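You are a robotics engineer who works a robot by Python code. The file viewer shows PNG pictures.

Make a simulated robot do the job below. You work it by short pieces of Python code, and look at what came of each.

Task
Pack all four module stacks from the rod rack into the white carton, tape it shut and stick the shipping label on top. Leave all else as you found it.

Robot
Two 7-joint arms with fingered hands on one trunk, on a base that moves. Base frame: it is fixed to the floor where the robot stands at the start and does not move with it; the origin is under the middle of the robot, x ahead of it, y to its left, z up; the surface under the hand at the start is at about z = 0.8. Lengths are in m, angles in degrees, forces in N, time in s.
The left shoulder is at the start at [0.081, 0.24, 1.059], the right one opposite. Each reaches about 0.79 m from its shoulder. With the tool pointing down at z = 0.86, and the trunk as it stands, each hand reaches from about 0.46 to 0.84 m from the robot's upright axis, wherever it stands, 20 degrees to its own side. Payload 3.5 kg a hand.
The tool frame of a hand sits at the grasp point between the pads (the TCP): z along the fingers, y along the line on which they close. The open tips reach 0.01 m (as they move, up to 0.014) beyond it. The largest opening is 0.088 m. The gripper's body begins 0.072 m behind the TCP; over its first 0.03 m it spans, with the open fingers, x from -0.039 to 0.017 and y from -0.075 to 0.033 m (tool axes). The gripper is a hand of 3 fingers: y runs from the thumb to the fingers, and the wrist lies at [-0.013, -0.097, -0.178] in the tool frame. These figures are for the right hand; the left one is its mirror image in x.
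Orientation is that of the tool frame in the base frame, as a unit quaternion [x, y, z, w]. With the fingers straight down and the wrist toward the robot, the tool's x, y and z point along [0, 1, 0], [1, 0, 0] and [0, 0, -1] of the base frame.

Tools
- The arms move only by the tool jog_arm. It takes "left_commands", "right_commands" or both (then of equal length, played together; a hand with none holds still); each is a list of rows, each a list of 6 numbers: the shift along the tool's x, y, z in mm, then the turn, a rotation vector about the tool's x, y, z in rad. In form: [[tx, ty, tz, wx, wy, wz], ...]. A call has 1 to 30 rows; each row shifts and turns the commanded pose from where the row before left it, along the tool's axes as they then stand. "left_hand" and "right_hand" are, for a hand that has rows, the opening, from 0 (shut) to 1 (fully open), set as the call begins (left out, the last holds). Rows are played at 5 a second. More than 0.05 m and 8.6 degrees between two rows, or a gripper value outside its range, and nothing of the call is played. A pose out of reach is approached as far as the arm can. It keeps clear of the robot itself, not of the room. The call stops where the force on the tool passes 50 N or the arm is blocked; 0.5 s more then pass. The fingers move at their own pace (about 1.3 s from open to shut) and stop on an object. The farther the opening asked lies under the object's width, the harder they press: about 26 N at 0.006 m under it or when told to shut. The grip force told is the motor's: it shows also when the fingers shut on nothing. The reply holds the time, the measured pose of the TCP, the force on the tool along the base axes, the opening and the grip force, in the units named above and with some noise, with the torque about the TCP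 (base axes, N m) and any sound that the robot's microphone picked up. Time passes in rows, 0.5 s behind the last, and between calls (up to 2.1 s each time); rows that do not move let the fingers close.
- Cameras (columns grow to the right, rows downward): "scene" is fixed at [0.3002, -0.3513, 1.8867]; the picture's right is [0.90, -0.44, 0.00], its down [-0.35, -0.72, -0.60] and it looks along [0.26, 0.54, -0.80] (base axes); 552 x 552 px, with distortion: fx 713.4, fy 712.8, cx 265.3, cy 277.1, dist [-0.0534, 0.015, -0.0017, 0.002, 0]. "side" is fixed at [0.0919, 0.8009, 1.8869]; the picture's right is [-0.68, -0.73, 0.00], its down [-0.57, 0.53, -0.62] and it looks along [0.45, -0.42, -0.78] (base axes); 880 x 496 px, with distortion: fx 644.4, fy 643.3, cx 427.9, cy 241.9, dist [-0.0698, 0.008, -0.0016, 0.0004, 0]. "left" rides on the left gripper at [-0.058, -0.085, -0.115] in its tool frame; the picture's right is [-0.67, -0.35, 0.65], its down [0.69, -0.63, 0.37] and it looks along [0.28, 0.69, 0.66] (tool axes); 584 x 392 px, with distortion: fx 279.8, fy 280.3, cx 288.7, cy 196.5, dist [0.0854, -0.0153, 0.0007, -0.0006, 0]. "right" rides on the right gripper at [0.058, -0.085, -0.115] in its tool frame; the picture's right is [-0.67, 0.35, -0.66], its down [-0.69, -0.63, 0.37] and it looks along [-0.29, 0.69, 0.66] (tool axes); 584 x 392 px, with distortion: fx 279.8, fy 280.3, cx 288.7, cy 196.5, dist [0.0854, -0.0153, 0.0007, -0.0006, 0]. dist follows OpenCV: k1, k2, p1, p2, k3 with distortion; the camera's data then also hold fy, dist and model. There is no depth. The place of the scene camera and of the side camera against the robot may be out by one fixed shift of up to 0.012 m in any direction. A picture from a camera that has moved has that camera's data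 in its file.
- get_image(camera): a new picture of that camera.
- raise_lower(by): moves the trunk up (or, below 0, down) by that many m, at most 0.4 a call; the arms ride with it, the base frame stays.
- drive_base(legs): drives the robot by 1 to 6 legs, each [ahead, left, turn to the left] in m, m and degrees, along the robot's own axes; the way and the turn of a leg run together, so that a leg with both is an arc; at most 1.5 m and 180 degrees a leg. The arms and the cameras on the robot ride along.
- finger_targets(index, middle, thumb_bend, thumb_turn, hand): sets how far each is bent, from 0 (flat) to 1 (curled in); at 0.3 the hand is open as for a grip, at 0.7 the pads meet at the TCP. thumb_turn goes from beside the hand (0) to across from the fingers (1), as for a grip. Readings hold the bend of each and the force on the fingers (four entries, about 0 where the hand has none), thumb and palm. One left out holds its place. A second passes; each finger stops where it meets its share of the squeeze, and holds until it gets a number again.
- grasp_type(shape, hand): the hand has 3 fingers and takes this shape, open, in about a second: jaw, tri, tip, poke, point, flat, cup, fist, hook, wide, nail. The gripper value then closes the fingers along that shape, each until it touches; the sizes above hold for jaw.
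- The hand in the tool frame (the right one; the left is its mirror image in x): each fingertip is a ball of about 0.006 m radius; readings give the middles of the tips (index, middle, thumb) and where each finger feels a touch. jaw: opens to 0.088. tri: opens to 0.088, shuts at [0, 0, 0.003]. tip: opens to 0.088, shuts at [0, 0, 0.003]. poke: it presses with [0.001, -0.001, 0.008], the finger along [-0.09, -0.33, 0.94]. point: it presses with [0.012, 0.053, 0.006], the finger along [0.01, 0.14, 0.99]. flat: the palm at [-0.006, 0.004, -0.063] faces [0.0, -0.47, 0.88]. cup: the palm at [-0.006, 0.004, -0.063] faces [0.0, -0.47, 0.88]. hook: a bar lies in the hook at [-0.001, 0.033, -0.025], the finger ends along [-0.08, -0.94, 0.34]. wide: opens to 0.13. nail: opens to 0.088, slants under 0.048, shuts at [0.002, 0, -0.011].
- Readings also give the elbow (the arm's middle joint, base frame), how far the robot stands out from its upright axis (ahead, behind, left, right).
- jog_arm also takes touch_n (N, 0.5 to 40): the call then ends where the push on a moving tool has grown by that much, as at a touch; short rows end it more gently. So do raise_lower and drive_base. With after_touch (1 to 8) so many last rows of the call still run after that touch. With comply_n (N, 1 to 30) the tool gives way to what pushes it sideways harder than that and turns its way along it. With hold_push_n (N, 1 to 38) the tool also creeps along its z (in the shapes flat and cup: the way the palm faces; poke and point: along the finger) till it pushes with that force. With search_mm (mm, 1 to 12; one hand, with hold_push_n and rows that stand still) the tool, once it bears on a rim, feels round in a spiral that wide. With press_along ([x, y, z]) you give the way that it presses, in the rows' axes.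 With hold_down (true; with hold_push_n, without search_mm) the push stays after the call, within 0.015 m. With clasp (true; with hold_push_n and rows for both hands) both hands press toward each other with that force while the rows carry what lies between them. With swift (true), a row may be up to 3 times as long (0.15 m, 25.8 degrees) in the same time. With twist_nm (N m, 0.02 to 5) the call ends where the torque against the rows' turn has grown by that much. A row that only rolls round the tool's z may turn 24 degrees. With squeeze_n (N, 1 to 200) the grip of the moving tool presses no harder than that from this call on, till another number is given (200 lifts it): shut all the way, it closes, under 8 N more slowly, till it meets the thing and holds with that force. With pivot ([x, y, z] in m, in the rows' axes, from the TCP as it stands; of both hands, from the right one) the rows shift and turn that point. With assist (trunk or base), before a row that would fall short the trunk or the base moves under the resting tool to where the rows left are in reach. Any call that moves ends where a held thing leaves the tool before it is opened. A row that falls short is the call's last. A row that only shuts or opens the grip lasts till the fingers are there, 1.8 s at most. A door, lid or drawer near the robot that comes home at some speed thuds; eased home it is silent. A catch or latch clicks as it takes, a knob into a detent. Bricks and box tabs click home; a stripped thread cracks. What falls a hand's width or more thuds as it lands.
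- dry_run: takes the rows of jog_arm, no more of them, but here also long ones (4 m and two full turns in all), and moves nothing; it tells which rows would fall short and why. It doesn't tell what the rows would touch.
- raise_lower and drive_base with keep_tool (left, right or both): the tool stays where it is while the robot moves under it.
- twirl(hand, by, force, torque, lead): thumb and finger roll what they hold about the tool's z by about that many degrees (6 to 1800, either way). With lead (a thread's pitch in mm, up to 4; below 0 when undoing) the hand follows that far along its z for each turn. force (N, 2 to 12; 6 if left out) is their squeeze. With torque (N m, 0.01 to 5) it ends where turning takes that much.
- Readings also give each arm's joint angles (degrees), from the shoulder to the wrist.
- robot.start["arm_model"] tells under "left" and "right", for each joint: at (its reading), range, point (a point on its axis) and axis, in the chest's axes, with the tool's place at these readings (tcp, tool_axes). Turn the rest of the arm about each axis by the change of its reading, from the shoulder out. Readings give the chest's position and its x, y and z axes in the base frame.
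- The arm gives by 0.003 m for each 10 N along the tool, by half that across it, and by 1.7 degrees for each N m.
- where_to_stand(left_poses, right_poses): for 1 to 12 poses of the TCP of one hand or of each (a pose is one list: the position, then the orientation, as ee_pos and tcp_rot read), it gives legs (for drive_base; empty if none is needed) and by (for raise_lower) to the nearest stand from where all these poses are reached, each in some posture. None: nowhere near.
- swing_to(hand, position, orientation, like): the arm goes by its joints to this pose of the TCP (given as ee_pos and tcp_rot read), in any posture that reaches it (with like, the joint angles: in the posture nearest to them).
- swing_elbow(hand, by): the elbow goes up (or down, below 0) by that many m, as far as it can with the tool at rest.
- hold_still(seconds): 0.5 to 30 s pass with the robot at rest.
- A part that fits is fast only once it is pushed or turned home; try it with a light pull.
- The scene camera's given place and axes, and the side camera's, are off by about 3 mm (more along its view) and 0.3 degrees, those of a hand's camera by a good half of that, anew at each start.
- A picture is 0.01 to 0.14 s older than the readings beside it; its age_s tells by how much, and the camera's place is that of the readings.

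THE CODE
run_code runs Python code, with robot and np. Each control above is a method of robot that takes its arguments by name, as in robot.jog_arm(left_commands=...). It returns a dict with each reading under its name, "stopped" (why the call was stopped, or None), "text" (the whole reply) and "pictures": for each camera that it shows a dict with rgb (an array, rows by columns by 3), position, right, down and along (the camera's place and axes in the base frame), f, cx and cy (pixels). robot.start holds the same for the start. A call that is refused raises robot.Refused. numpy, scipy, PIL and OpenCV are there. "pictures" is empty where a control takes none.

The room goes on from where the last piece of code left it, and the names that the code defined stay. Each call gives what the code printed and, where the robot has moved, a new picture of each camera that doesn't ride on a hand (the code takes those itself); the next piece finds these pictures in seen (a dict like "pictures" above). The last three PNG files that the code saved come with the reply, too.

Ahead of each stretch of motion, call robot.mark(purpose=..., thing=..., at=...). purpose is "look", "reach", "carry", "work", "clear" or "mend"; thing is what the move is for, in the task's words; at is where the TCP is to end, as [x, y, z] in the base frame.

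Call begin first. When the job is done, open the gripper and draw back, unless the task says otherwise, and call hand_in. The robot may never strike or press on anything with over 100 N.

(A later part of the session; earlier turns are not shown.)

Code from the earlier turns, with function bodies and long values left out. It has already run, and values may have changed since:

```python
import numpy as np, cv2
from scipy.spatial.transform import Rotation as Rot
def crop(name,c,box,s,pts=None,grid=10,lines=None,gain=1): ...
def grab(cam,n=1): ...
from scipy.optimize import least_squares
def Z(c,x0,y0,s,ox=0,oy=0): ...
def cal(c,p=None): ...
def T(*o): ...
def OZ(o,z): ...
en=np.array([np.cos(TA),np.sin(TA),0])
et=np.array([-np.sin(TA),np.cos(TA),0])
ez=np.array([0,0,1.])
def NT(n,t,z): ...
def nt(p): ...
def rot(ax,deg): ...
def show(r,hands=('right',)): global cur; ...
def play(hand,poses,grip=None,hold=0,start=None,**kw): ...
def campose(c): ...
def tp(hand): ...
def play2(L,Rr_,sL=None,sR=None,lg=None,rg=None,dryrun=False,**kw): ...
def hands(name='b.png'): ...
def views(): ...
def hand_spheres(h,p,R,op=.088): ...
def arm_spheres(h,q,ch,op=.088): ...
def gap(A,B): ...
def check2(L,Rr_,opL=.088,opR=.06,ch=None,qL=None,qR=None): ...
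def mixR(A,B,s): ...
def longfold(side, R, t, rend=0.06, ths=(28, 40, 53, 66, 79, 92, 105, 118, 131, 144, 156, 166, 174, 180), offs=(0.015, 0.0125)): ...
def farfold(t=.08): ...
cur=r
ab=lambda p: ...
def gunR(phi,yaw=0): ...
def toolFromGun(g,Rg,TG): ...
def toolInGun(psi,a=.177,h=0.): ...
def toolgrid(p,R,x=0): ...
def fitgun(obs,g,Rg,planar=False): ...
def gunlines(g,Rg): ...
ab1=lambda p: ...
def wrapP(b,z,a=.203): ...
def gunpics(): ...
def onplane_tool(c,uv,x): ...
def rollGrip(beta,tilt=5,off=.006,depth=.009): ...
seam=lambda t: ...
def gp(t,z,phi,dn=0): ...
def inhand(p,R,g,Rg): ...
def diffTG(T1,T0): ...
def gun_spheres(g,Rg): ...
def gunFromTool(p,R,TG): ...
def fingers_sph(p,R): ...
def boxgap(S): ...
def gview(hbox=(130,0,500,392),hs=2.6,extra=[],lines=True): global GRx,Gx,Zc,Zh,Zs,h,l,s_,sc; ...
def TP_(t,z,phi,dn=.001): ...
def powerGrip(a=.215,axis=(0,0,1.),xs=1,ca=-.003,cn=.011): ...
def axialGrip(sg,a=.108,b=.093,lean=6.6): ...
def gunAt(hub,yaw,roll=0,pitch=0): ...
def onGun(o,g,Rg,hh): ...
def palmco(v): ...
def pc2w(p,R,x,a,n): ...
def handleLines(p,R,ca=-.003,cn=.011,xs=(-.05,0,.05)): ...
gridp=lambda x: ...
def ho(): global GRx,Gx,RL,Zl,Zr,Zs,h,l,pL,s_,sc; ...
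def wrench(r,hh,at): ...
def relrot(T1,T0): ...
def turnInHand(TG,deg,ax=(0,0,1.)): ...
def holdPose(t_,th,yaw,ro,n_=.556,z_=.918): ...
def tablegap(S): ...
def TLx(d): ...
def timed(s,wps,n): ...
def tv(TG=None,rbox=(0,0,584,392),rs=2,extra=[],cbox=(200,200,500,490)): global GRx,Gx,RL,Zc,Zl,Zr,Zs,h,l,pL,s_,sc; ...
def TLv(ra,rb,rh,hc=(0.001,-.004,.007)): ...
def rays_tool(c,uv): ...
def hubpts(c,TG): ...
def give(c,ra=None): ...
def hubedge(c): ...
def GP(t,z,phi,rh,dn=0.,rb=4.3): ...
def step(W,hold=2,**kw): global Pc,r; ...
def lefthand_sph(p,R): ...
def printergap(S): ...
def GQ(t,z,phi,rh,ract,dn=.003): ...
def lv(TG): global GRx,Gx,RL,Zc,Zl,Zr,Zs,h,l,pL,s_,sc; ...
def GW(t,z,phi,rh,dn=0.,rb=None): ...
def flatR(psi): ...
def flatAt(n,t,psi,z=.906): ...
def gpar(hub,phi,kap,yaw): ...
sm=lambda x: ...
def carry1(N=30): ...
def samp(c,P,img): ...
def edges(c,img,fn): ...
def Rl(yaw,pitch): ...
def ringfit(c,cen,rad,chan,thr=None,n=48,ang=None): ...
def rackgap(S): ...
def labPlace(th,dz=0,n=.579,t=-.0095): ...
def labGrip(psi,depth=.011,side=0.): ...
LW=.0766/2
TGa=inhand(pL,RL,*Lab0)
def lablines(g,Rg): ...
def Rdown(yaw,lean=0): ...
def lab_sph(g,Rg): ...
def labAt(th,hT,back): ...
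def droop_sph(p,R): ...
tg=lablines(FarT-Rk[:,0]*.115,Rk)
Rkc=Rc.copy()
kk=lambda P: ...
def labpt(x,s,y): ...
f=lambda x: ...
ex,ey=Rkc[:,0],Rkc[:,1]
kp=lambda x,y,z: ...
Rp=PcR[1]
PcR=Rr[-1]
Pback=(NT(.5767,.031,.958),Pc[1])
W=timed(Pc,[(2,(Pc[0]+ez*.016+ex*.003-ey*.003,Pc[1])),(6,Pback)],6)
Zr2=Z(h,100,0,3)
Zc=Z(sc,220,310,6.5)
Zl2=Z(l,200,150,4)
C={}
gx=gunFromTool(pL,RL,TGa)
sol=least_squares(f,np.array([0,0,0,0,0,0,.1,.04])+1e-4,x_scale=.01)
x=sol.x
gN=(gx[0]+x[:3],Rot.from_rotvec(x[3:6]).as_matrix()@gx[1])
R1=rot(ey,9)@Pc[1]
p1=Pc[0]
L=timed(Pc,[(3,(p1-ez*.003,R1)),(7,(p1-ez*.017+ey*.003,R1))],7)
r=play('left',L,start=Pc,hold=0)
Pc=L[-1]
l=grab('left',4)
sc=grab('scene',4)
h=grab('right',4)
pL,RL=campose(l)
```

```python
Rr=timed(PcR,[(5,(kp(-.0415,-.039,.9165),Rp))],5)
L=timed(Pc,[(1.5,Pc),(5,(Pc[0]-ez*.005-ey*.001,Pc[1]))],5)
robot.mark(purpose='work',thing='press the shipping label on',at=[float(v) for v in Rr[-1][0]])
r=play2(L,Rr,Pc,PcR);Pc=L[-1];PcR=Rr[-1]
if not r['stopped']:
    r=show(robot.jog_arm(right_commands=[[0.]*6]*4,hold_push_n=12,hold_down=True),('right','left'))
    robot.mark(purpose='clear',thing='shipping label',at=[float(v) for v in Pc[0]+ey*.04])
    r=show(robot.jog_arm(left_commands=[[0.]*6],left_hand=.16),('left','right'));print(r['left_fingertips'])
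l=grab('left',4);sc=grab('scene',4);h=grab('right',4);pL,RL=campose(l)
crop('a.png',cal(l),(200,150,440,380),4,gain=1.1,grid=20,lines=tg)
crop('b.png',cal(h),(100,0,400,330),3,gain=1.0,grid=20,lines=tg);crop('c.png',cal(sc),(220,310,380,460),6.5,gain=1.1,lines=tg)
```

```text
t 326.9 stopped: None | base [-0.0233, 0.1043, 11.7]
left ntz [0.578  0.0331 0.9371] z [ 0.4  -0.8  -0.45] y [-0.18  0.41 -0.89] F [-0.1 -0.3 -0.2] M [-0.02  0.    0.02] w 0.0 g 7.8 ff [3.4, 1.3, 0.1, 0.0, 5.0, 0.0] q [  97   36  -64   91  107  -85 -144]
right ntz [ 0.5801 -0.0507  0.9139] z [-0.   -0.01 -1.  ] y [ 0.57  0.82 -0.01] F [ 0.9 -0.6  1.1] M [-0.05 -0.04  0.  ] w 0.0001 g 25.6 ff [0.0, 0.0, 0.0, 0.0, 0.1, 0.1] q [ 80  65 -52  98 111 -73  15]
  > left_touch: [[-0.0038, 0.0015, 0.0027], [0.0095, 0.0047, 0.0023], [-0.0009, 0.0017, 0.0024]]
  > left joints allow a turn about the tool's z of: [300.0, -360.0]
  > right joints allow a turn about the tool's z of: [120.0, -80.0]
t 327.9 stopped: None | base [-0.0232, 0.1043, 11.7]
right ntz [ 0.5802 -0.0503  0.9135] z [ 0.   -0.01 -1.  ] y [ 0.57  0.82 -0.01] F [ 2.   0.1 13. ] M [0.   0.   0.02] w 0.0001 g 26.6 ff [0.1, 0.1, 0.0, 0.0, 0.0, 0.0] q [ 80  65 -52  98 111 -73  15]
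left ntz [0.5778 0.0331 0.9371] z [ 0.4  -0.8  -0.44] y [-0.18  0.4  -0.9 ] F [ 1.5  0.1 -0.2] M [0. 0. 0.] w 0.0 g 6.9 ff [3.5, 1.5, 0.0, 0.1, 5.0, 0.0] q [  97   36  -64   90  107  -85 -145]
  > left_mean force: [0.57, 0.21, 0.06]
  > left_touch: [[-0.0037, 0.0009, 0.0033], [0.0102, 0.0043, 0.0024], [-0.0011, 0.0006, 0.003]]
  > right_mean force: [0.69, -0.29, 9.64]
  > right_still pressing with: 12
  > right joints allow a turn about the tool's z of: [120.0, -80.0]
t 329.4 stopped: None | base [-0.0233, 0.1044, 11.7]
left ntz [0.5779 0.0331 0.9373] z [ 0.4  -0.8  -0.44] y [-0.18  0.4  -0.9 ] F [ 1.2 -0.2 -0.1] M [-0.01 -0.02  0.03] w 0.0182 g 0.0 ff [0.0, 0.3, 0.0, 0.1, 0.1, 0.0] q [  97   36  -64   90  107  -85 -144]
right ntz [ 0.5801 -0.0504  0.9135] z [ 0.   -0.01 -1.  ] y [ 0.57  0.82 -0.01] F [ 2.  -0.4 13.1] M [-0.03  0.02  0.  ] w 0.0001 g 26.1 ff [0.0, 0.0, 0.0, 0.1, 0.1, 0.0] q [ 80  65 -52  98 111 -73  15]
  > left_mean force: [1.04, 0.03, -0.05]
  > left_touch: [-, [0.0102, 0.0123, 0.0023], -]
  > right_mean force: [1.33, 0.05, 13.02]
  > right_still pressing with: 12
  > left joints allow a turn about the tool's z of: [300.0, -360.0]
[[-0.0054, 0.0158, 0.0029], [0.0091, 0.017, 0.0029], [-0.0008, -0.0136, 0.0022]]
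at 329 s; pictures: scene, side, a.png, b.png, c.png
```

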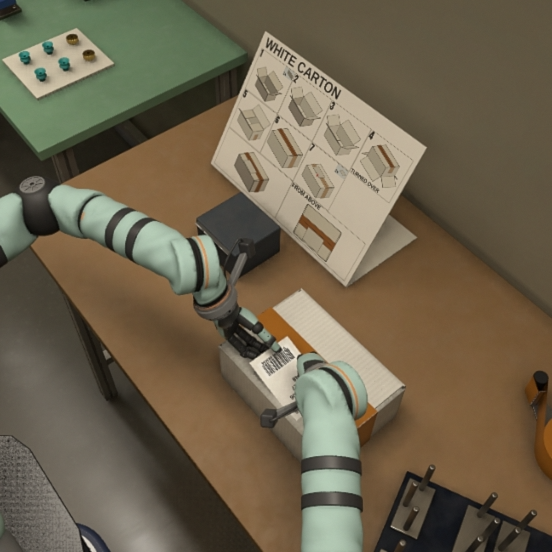

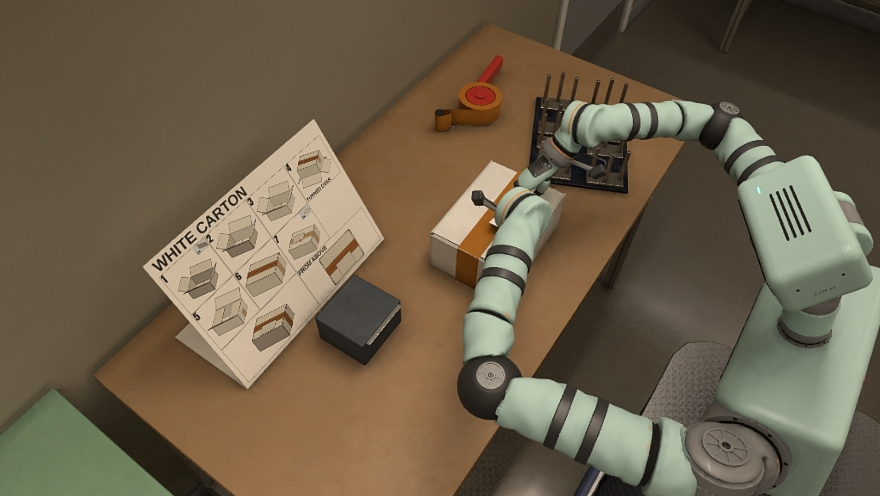

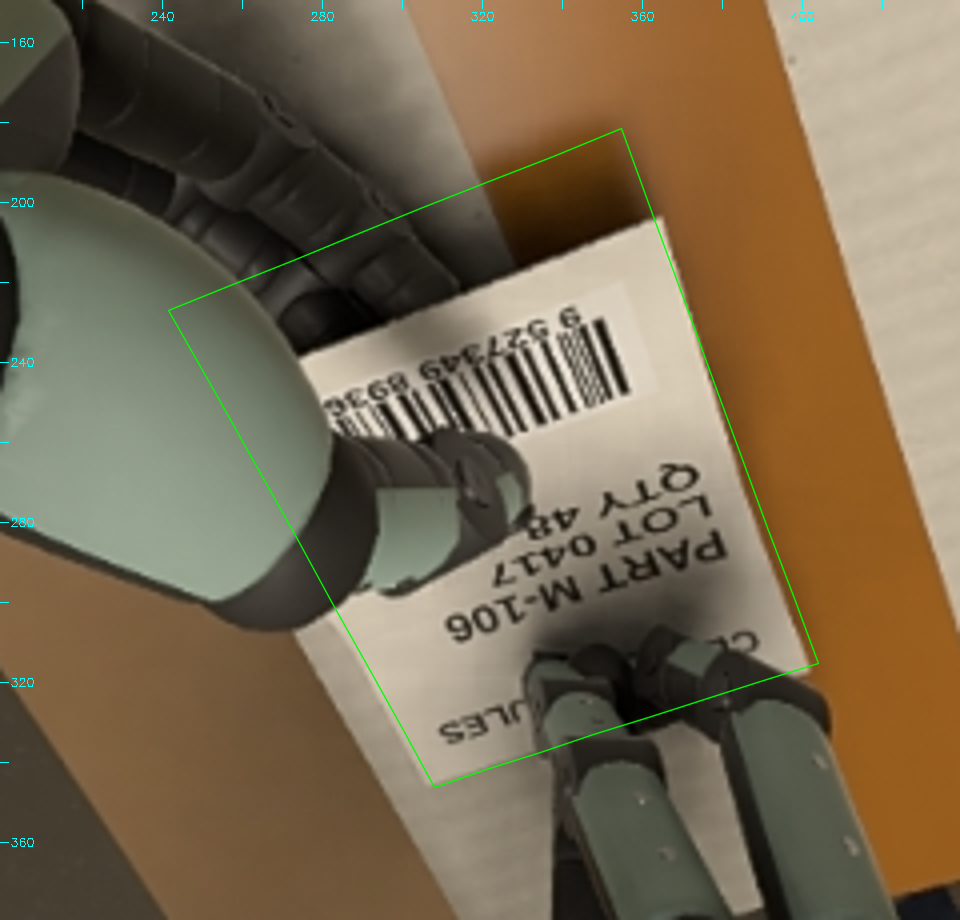

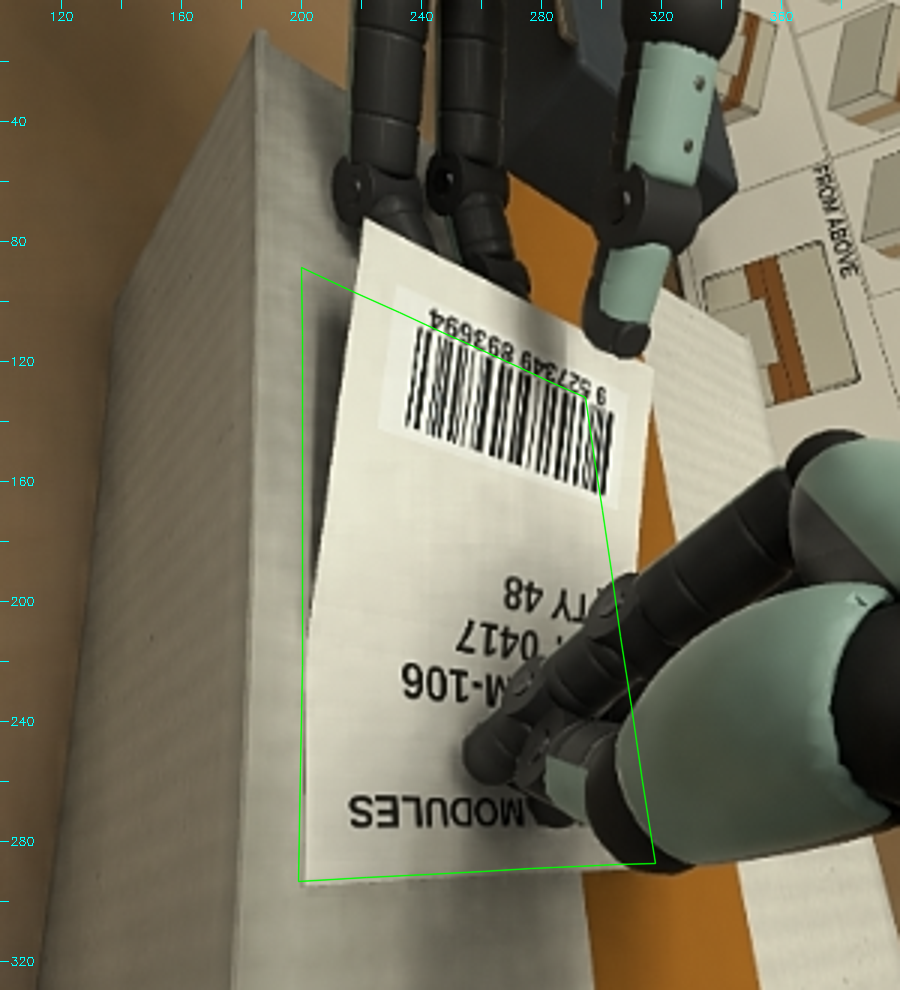

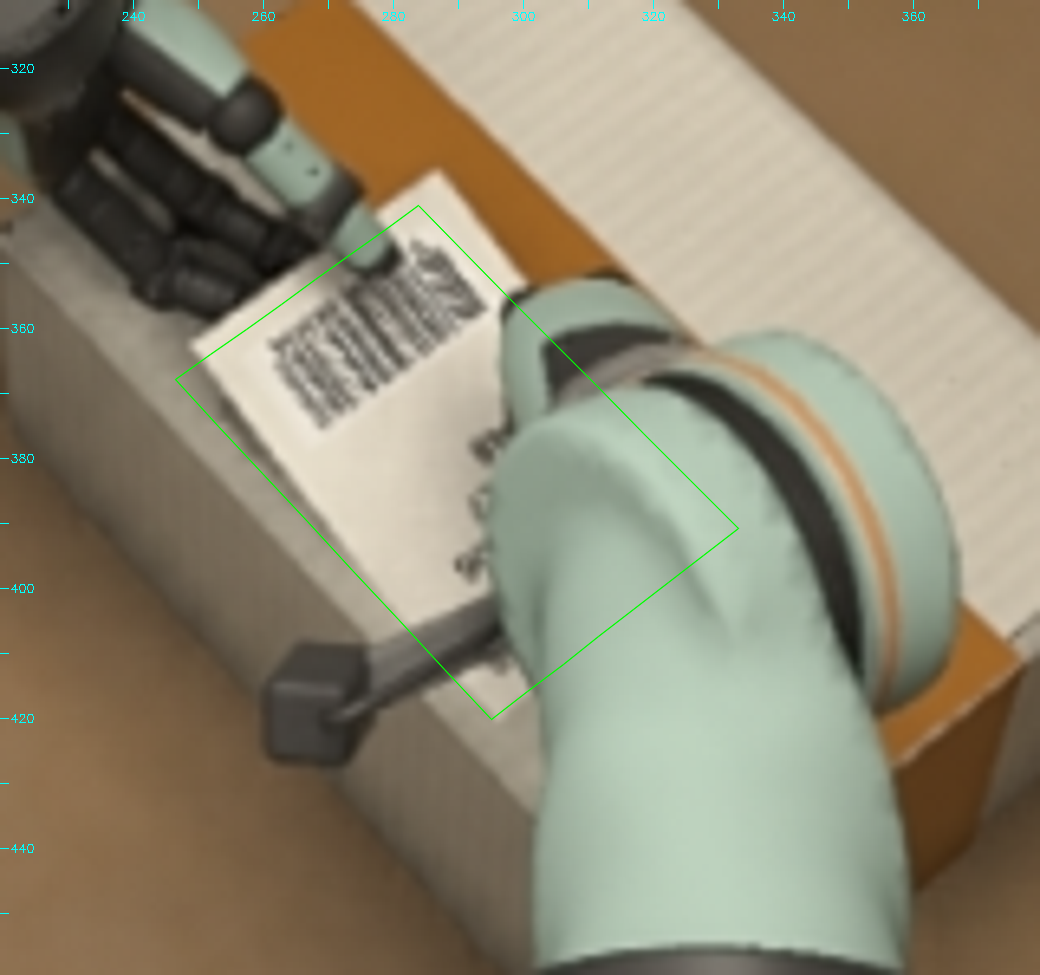

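```python
import inspect
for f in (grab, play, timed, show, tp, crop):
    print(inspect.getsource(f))
cl=grab('left',2); cr=grab('right',2); cs=grab('scene',3)
print(type(cl))
print(Pc)
print(tp('left')); print(tp('right'))
```

```text
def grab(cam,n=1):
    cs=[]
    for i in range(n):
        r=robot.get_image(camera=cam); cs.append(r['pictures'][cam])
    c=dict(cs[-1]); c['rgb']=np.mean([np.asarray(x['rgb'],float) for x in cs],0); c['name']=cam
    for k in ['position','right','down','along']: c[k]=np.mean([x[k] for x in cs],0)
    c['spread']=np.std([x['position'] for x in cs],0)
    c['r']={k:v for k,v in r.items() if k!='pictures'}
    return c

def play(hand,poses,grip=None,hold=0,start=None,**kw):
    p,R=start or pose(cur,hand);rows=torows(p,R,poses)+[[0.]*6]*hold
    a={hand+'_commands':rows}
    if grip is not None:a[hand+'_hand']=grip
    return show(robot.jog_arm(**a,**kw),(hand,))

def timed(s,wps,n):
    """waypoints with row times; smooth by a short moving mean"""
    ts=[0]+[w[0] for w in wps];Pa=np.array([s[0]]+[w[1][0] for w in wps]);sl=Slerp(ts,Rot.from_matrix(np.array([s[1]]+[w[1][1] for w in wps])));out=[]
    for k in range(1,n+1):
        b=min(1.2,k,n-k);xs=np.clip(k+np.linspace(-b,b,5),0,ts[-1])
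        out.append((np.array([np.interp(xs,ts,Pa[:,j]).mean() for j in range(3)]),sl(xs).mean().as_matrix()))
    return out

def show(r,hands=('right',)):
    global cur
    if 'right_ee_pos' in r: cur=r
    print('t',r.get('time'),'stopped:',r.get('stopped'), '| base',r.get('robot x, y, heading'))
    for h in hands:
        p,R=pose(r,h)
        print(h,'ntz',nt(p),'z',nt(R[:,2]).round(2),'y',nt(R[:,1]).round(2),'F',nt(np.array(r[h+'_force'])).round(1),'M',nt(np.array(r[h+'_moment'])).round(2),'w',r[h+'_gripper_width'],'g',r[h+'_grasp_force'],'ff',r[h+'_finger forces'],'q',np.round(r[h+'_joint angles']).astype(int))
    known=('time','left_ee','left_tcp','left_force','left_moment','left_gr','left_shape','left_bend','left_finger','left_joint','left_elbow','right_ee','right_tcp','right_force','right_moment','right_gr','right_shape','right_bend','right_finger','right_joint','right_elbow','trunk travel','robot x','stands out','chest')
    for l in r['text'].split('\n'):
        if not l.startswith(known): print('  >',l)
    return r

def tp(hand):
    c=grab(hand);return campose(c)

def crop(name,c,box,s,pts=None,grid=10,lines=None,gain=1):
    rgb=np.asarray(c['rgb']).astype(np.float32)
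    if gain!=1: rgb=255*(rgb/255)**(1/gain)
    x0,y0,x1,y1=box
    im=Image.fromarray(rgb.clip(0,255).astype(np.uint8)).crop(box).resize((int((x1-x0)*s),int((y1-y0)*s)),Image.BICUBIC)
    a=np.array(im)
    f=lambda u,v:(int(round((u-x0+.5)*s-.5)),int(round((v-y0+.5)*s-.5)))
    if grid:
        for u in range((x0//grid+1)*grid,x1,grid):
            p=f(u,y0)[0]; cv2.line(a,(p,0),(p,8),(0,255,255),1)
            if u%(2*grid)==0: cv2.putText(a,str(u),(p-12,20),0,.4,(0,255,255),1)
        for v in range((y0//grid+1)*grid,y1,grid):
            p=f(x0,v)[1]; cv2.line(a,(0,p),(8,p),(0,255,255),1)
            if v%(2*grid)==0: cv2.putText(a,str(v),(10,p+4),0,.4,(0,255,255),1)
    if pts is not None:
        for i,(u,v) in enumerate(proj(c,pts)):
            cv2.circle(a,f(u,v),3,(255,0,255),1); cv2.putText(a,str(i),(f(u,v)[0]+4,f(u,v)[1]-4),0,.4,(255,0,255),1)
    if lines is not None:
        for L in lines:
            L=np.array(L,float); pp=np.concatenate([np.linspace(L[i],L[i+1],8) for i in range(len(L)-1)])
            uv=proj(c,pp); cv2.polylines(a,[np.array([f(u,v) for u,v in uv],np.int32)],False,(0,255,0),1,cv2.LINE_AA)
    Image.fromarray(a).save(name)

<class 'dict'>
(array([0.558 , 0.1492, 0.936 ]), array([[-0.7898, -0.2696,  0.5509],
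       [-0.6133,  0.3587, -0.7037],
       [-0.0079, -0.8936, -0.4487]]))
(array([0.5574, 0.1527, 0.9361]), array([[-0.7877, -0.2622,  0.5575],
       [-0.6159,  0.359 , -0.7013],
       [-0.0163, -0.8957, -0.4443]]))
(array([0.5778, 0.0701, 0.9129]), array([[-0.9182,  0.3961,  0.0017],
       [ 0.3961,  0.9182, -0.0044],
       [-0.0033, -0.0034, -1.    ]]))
at 329 s; pictures: none, as the robot has not moved
```

```python
crop('a.png',cal(cl),(150,100,480,392),3,lines=tg)
crop('b.png',cal(cr),(100,0,400,330),3,lines=tg)
crop('c.png',cal(cs),(200,290,400,480),5,lines=tg)
r=cl['r']; 
print(r['text'])
print(ex,ey,en,et)
```

```text
taken
[0.9728 0.2317 0.    ] [-0.2317  0.9728  0.    ] [0.9792 0.2028 0.    ] [-0.2028  0.9792  0.    ]
at 329 s; pictures: a.png, b.png, c.png
```

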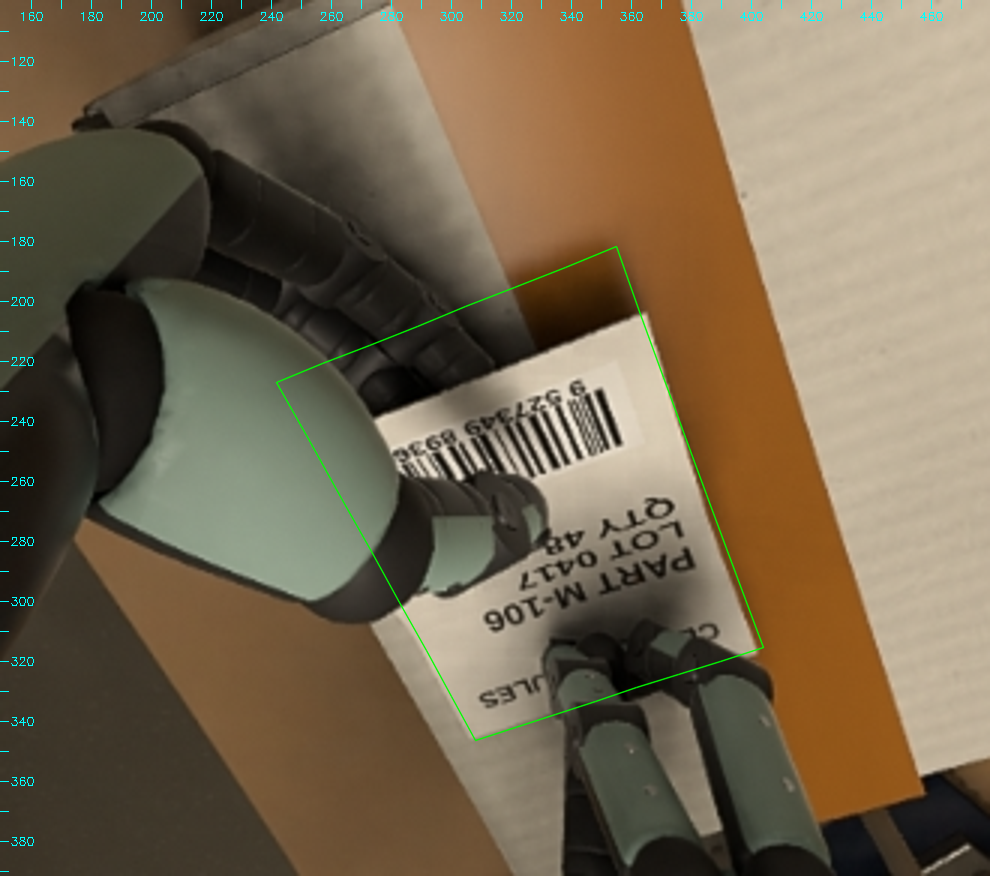

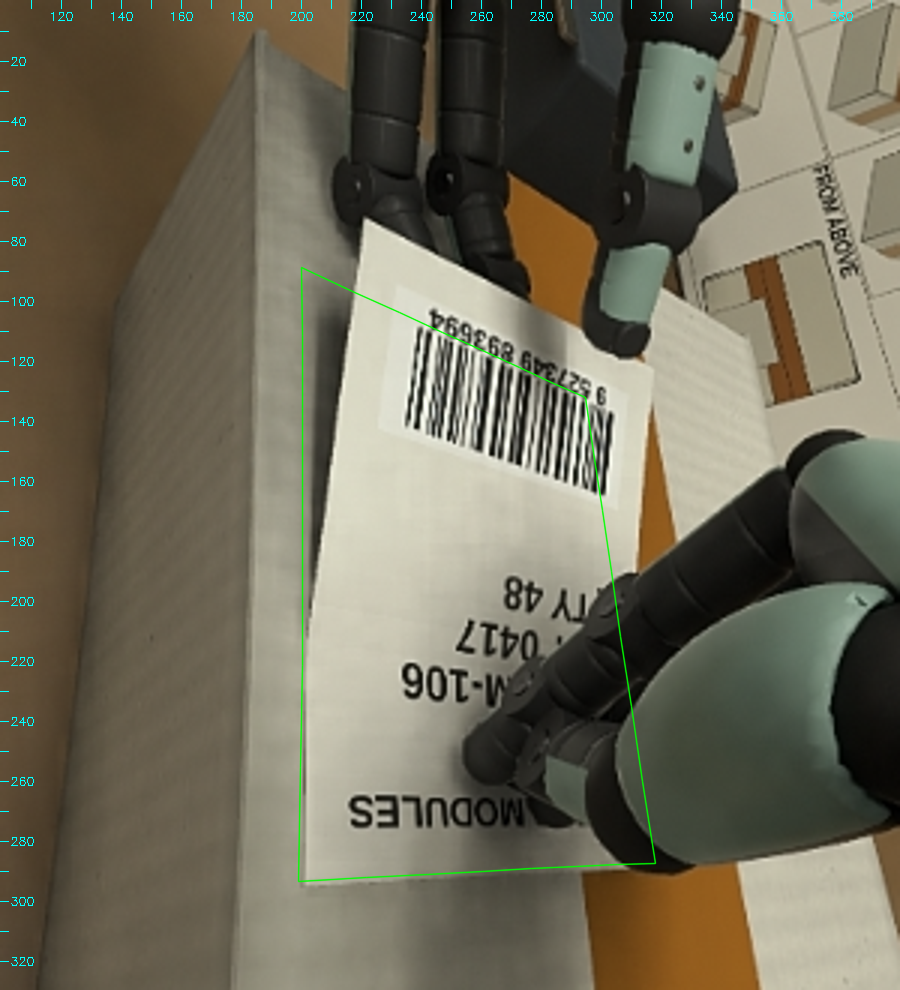

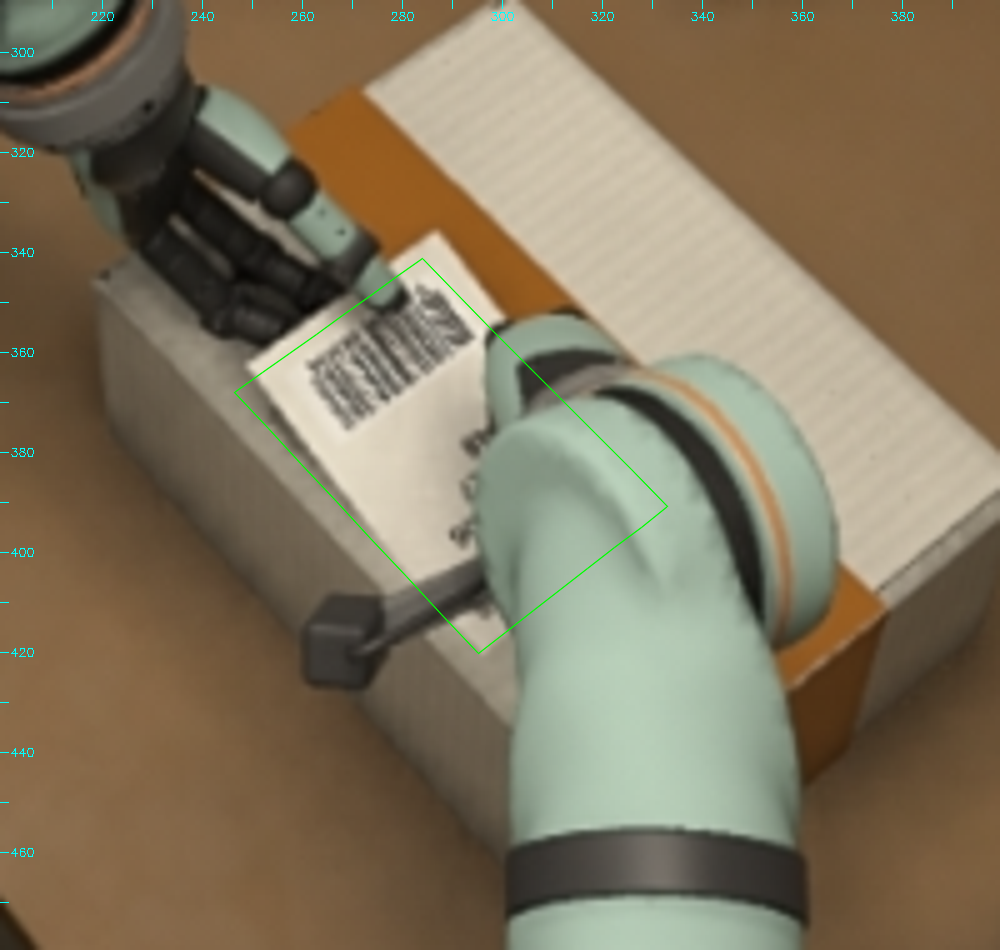

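```python
p0,R0=Pc
pe=p0+ey*0.05+np.array([0,0,0.008])
robot.mark(purpose='clear',thing='shipping label',at=list(map(float,pe)))
ps=timed(Pc,[(2,(p0+ey*0.010,R0)),(4,(p0+ey*0.028+np.array([0,0,0.002]),R0)),(6,(pe,R0))],6)
r=play('left',ps,start=Pc)
Pc=ps[-1]
show(r,('right',))
cl=grab('left',2); cr=grab('right',2)
crop('a.png',cal(cl),(150,100,480,392),3,lines=tg)
crop('b.png',cal(cr),(100,0,400,330),3,lines=tg)
```

```text
t 331.8 stopped: None | base [-0.0233, 0.1043, 11.7]
left ntz [0.5749 0.0816 0.9438] z [ 0.4  -0.8  -0.44] y [-0.18  0.4  -0.9 ] F [-0.5  0.3 -0.1] M [-0.01  0.   -0.01] w 0.014 g 0.1 ff [0.0, 0.0, 0.0, 0.0, 0.0, 0.0] q [  95   45  -62   97  110  -86 -146]
  > right_still pressing with: 12
  > left joints allow a turn about the tool's z of: [300.0, -360.0]
t 331.8 stopped: None | base [-0.0233, 0.1043, 11.7]
right ntz [ 0.5786 -0.0497  0.9126] z [-0.   -0.01 -1.  ] y [ 0.57  0.82 -0.01] F [ 0.7 -0.  12.2] M [-0.03  0.02  0.  ] w 0.0001 g 25.9 ff [0.0, 0.0, 0.0, 0.0, 0.0, 0.0] q [ 80  65 -52  98 111 -73  15]
  > right_still pressing with: 12
  > left joints allow a turn about the tool's z of: [300.0, -360.0]
at 332 s; pictures: scene, side, a.png, b.png
```

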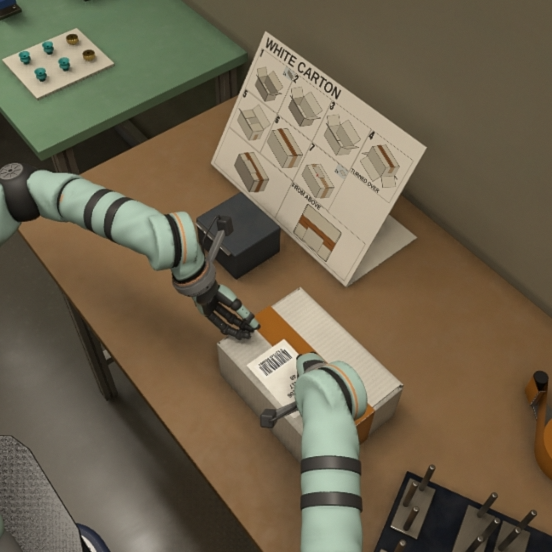

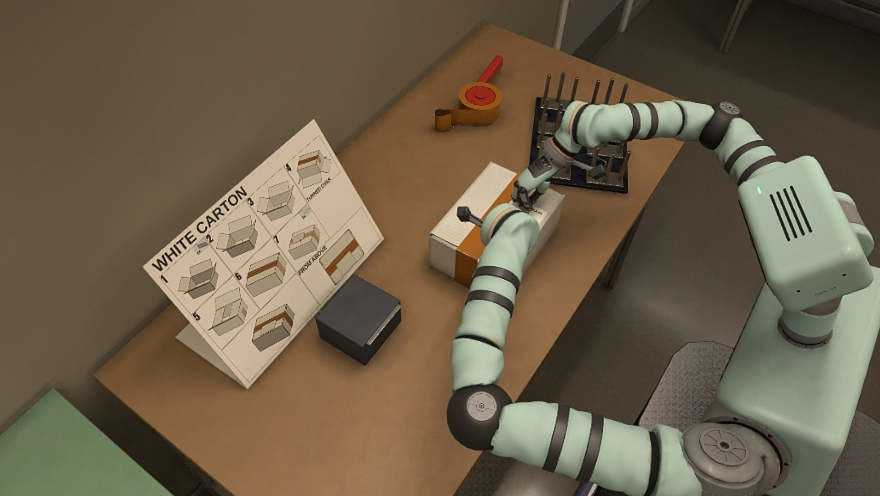

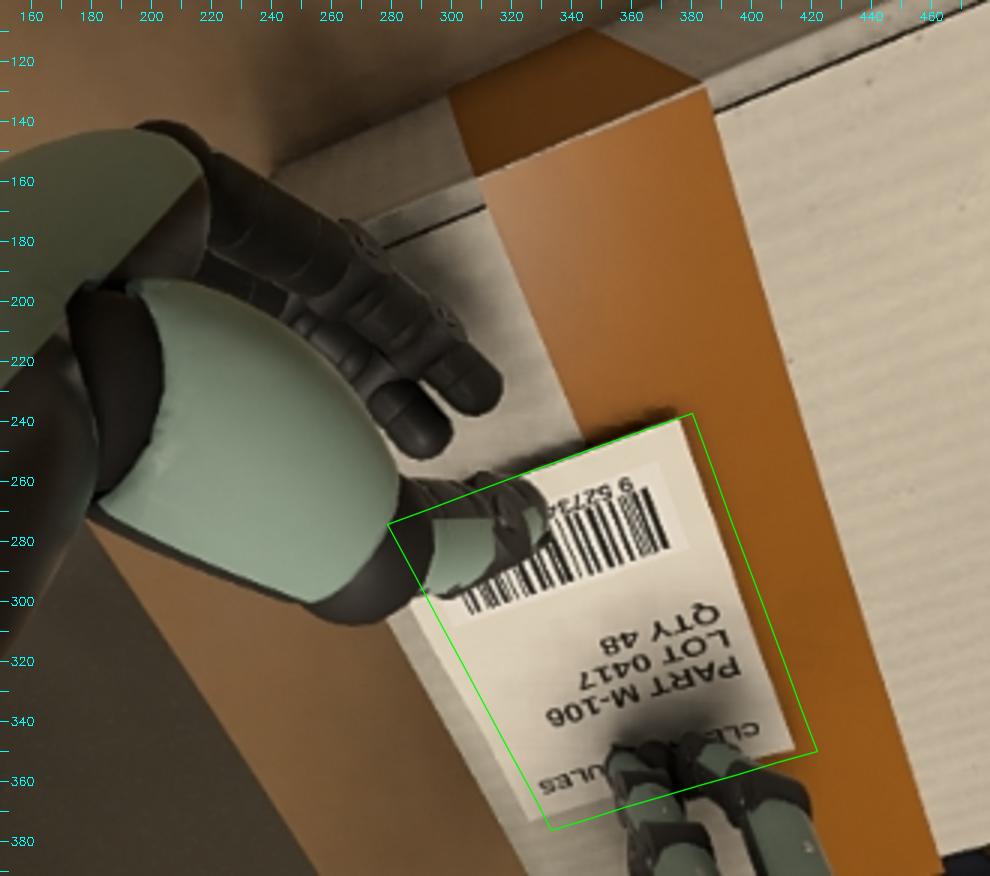

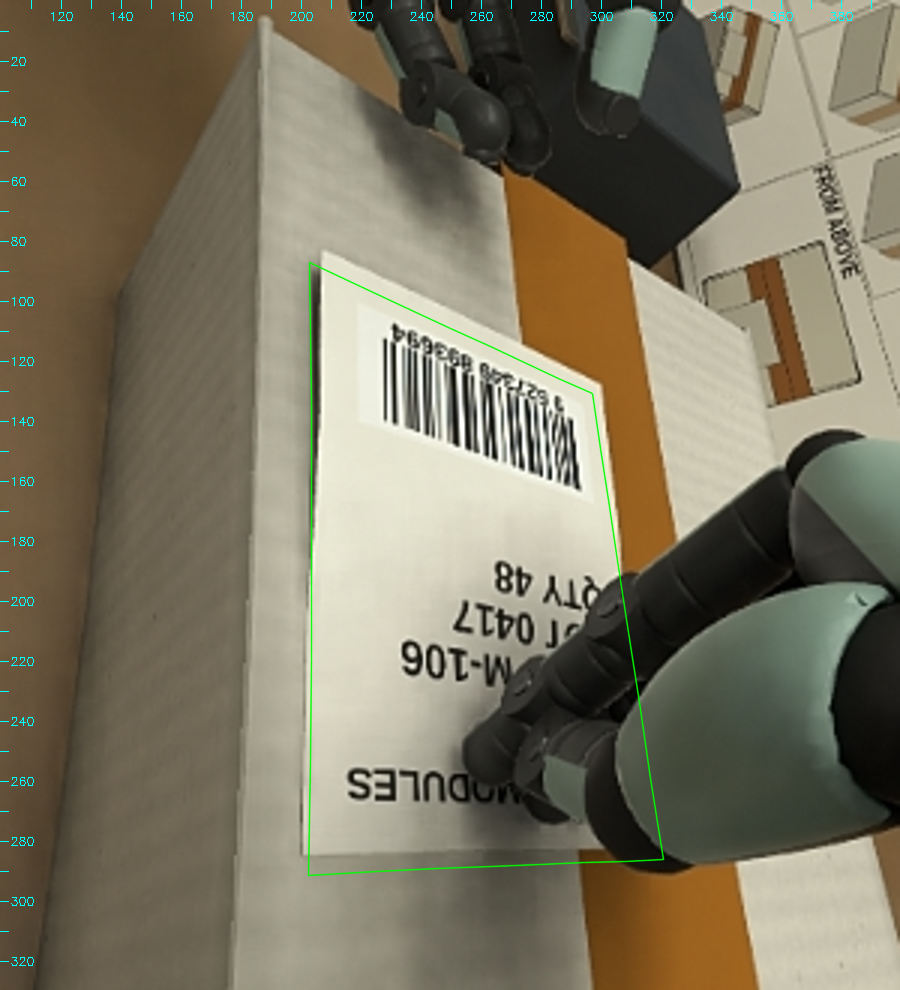

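```python
cl=grab('left',4); cr=grab('right',4); cs=grab('scene',4)
crop('a.png',cal(cl),(270,220,430,385),6)
crop('b.png',cal(cr),(185,65,335,300),4.5)
crop('c.png',cal(cs),(230,325,330,430),9,lines=tg)
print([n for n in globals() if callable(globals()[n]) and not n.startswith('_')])
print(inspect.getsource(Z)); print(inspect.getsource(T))
```

```text
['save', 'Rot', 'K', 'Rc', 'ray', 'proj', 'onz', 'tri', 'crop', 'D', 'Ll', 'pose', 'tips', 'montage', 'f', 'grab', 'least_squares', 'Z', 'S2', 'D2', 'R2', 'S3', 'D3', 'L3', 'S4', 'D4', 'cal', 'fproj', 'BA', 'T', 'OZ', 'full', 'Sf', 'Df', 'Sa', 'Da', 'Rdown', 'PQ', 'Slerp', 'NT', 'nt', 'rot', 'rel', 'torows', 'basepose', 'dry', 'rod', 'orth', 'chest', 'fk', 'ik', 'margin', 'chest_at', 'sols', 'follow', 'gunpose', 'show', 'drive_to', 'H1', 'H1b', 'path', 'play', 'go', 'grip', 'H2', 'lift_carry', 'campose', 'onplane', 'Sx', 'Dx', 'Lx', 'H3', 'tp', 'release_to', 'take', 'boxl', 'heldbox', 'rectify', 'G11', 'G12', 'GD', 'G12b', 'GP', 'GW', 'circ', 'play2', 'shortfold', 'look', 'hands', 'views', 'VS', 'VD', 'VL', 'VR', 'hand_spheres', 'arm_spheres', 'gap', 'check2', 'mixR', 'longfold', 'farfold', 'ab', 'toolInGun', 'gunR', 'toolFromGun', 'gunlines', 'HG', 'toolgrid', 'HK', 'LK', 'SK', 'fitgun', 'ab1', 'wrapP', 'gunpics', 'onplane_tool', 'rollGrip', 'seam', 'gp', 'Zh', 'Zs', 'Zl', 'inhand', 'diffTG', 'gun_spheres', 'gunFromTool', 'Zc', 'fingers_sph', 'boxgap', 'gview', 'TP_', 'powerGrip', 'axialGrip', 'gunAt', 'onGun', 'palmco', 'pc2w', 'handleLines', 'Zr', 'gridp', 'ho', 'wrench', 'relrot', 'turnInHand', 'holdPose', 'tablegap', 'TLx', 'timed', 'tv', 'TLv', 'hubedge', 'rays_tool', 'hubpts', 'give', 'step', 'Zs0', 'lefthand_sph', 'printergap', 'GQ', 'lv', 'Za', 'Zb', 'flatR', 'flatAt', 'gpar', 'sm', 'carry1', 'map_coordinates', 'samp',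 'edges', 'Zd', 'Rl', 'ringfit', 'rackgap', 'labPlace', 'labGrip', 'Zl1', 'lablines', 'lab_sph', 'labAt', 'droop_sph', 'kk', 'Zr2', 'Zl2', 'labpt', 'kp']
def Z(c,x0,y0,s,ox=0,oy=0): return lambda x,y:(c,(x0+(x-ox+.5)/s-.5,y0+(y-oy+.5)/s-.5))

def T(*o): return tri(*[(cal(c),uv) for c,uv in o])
at 332 s; pictures: a.png, b.png, c.png
```

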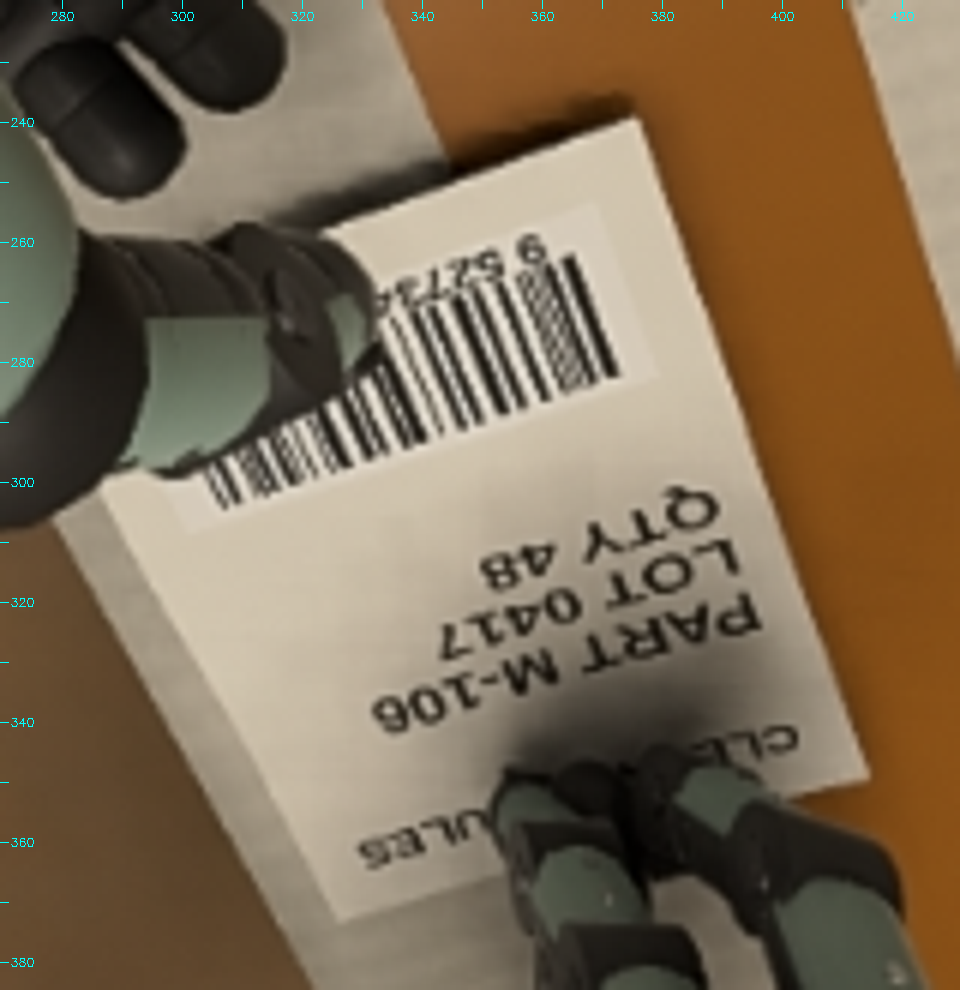

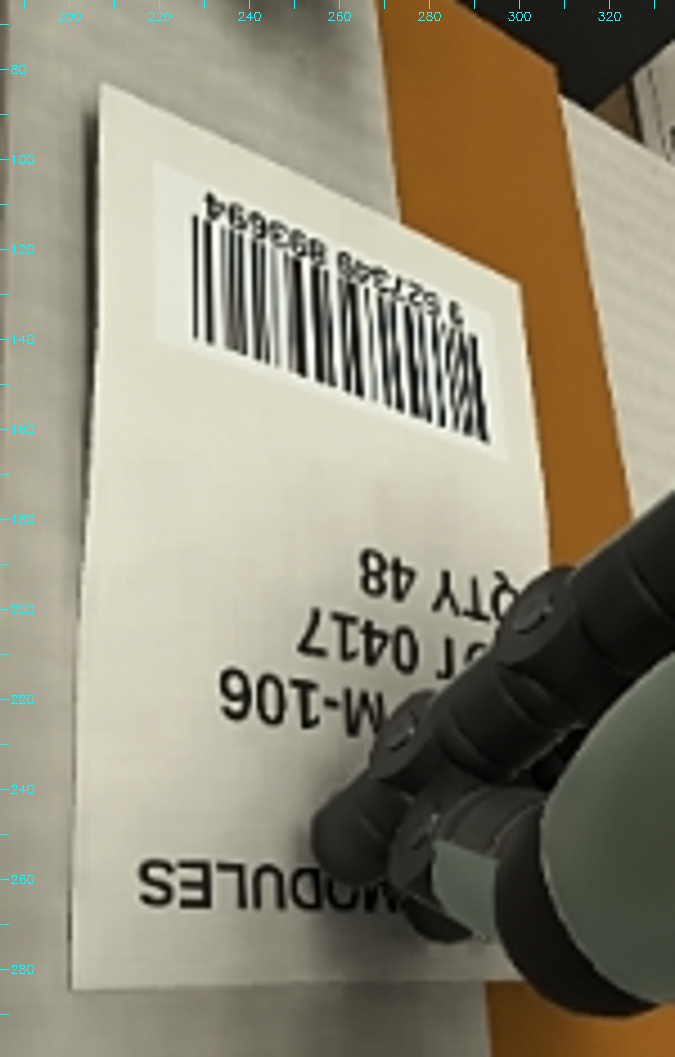

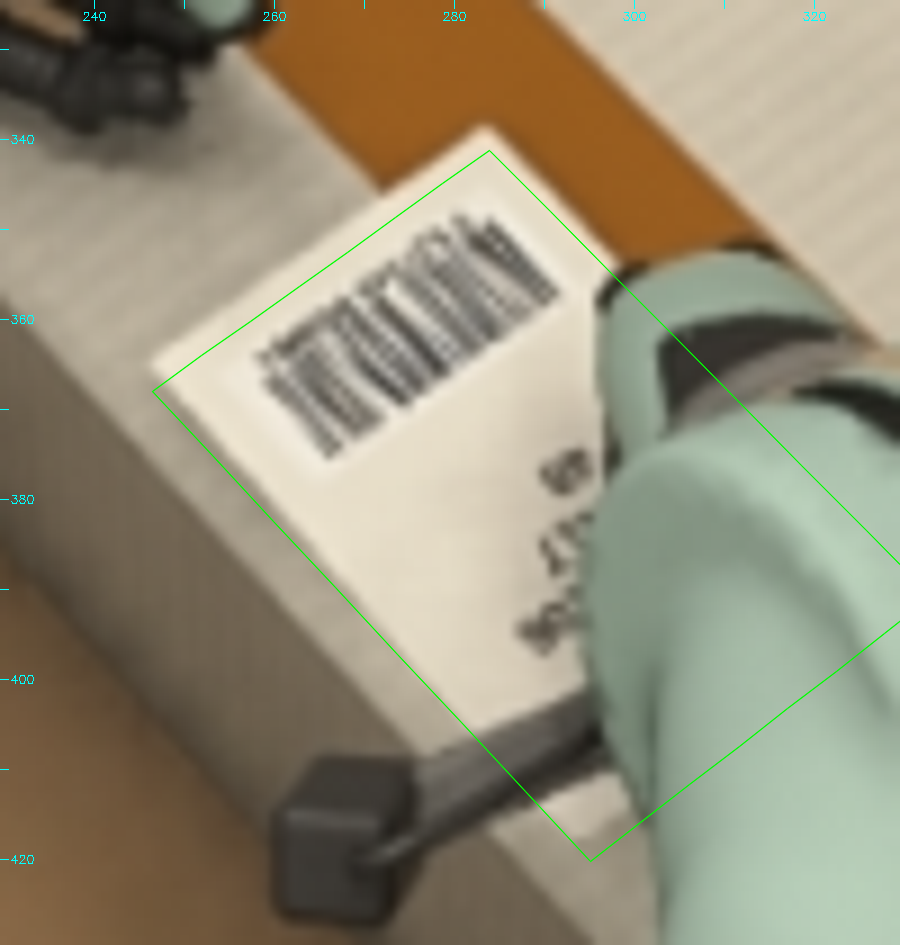

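```python
zl=Z(cl,270,220,6); zr=Z(cr,185,65,4.5); zs=Z(cs,230,325,9)
for nm,o in [('left-far',(zl(637,117),zr(521,284),zs(486,123))),('left-near',(zr(103,82),zs(150,362))),('right-near',(zl(341,922),zr(73,989)))]:
    P=T(*o); P=P[0] if isinstance(P,tuple) else P
    print(nm,kk(P))
print(kk(OZ(zl(870,777),0.9065)), kk(OZ(zl(341,922),0.9065)),kk(OZ(zr(73,989),0.9065)))
r=cur
for k in r:
    if k.startswith('right'): print(k,r[k])
```

```text
left-far [-0.0041  0.0604  0.0041]
left-near [-0.0767  0.0633  0.0002]
right-near [-0.0825 -0.0525 -0.0001]
[-0.0084 -0.0524  0.0005] [-0.0838 -0.0497  0.0005] [-0.0808 -0.0535  0.0005]
right_ee_pos [0.5767, 0.0687, 0.9126]
right_tcp_rot [0.201, 0.979, -0.005, 0.002]
right_force [0.7, 0.1, 12.2]
right_still pressing with 12
right_moment [-0.03, 0.01, 0.0]
right_gripper_width 0.0001
right_grasp_force 25.9
right_shape wide
right_bend [0.72, 0.72, 0.75, 1.0]
right_finger forces [0.0, 0.0, 0.0, 0.0, 0.0, 0.0]
right_fingertips [[0.0055, -0.003, 0.0009], [-0.0086, -0.0004, 0.0008], [-0.0022, 0.0013, 0.0001]]
right_joint angles [80.3, 64.7, -52.5, 98.3, 111.2, -73.1, 14.6]
right_elbow [0.3847, -0.2578, 1.0516]
at 332 s; pictures: none, as the robot has not moved
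```

```python
sR=tp('right'); sL=Pc
pL0,RL0=sL
pLe=NT(0.50,0.25,1.04)
Lp=timed(sL,[(2,(pL0+et*0.018+ez*0.028,RL0)),(5,(NT(0.535,0.18,1.02),RL0)),(8,(pLe,RL0))],8)
Rp_=timed(sR,[(2,(kp(-0.0415,-0.037,0.926),Rp)),(5,(kp(-0.0415,0.003,0.926),Rp)),(7,(kp(-0.0415,0.005,0.919),Rp)),(8,(kp(-0.0415,0.005,0.918),Rp))],8)
play2(Lp,Rp_,sL,sR,dryrun=True)
print([round(boxgap(hand_spheres('left',p,R,min(1,0.16+0.16*(i+1)))),4) if not isinstance(boxgap(hand_spheres('left',p,R,1)),tuple) else boxgap(hand_spheres('left',p,R,min(1,0.16+0.16*(i+1)))) for i,(p,R) in enumerate(Lp)])
print([kk(p) for p,R in Rp_])
```

```text
every row is in reach
left fingertips at the last pose, as now bent (base frame): [[0.442, 0.35, 1.027], [0.43, 0.342, 1.027], [0.444, 0.339, 1.052]]
right fingertips at the last pose, as now bent (base frame): [[0.562, 0.11, 0.914], [0.576, 0.107, 0.914], [0.571, 0.112, 0.915]]
[0.0374, 0.0754, 0.1055, 0.1356, 0.1647, 0.1914, 0.2164, 0.2415]
[array([-0.0419, -0.0377,  0.0126]), array([-0.0417, -0.0324,  0.0173]), array([-0.0415, -0.0232,  0.0197]), array([-0.0415, -0.0108,  0.0199]), array([-0.0415, -0.0014,  0.0187]), array([-0.0415,  0.0035,  0.0165]), array([-0.0415,  0.0047,  0.0138]), array([-0.0415,  0.005 ,  0.012 ])]
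at 332 s; pictures: scene, side
```

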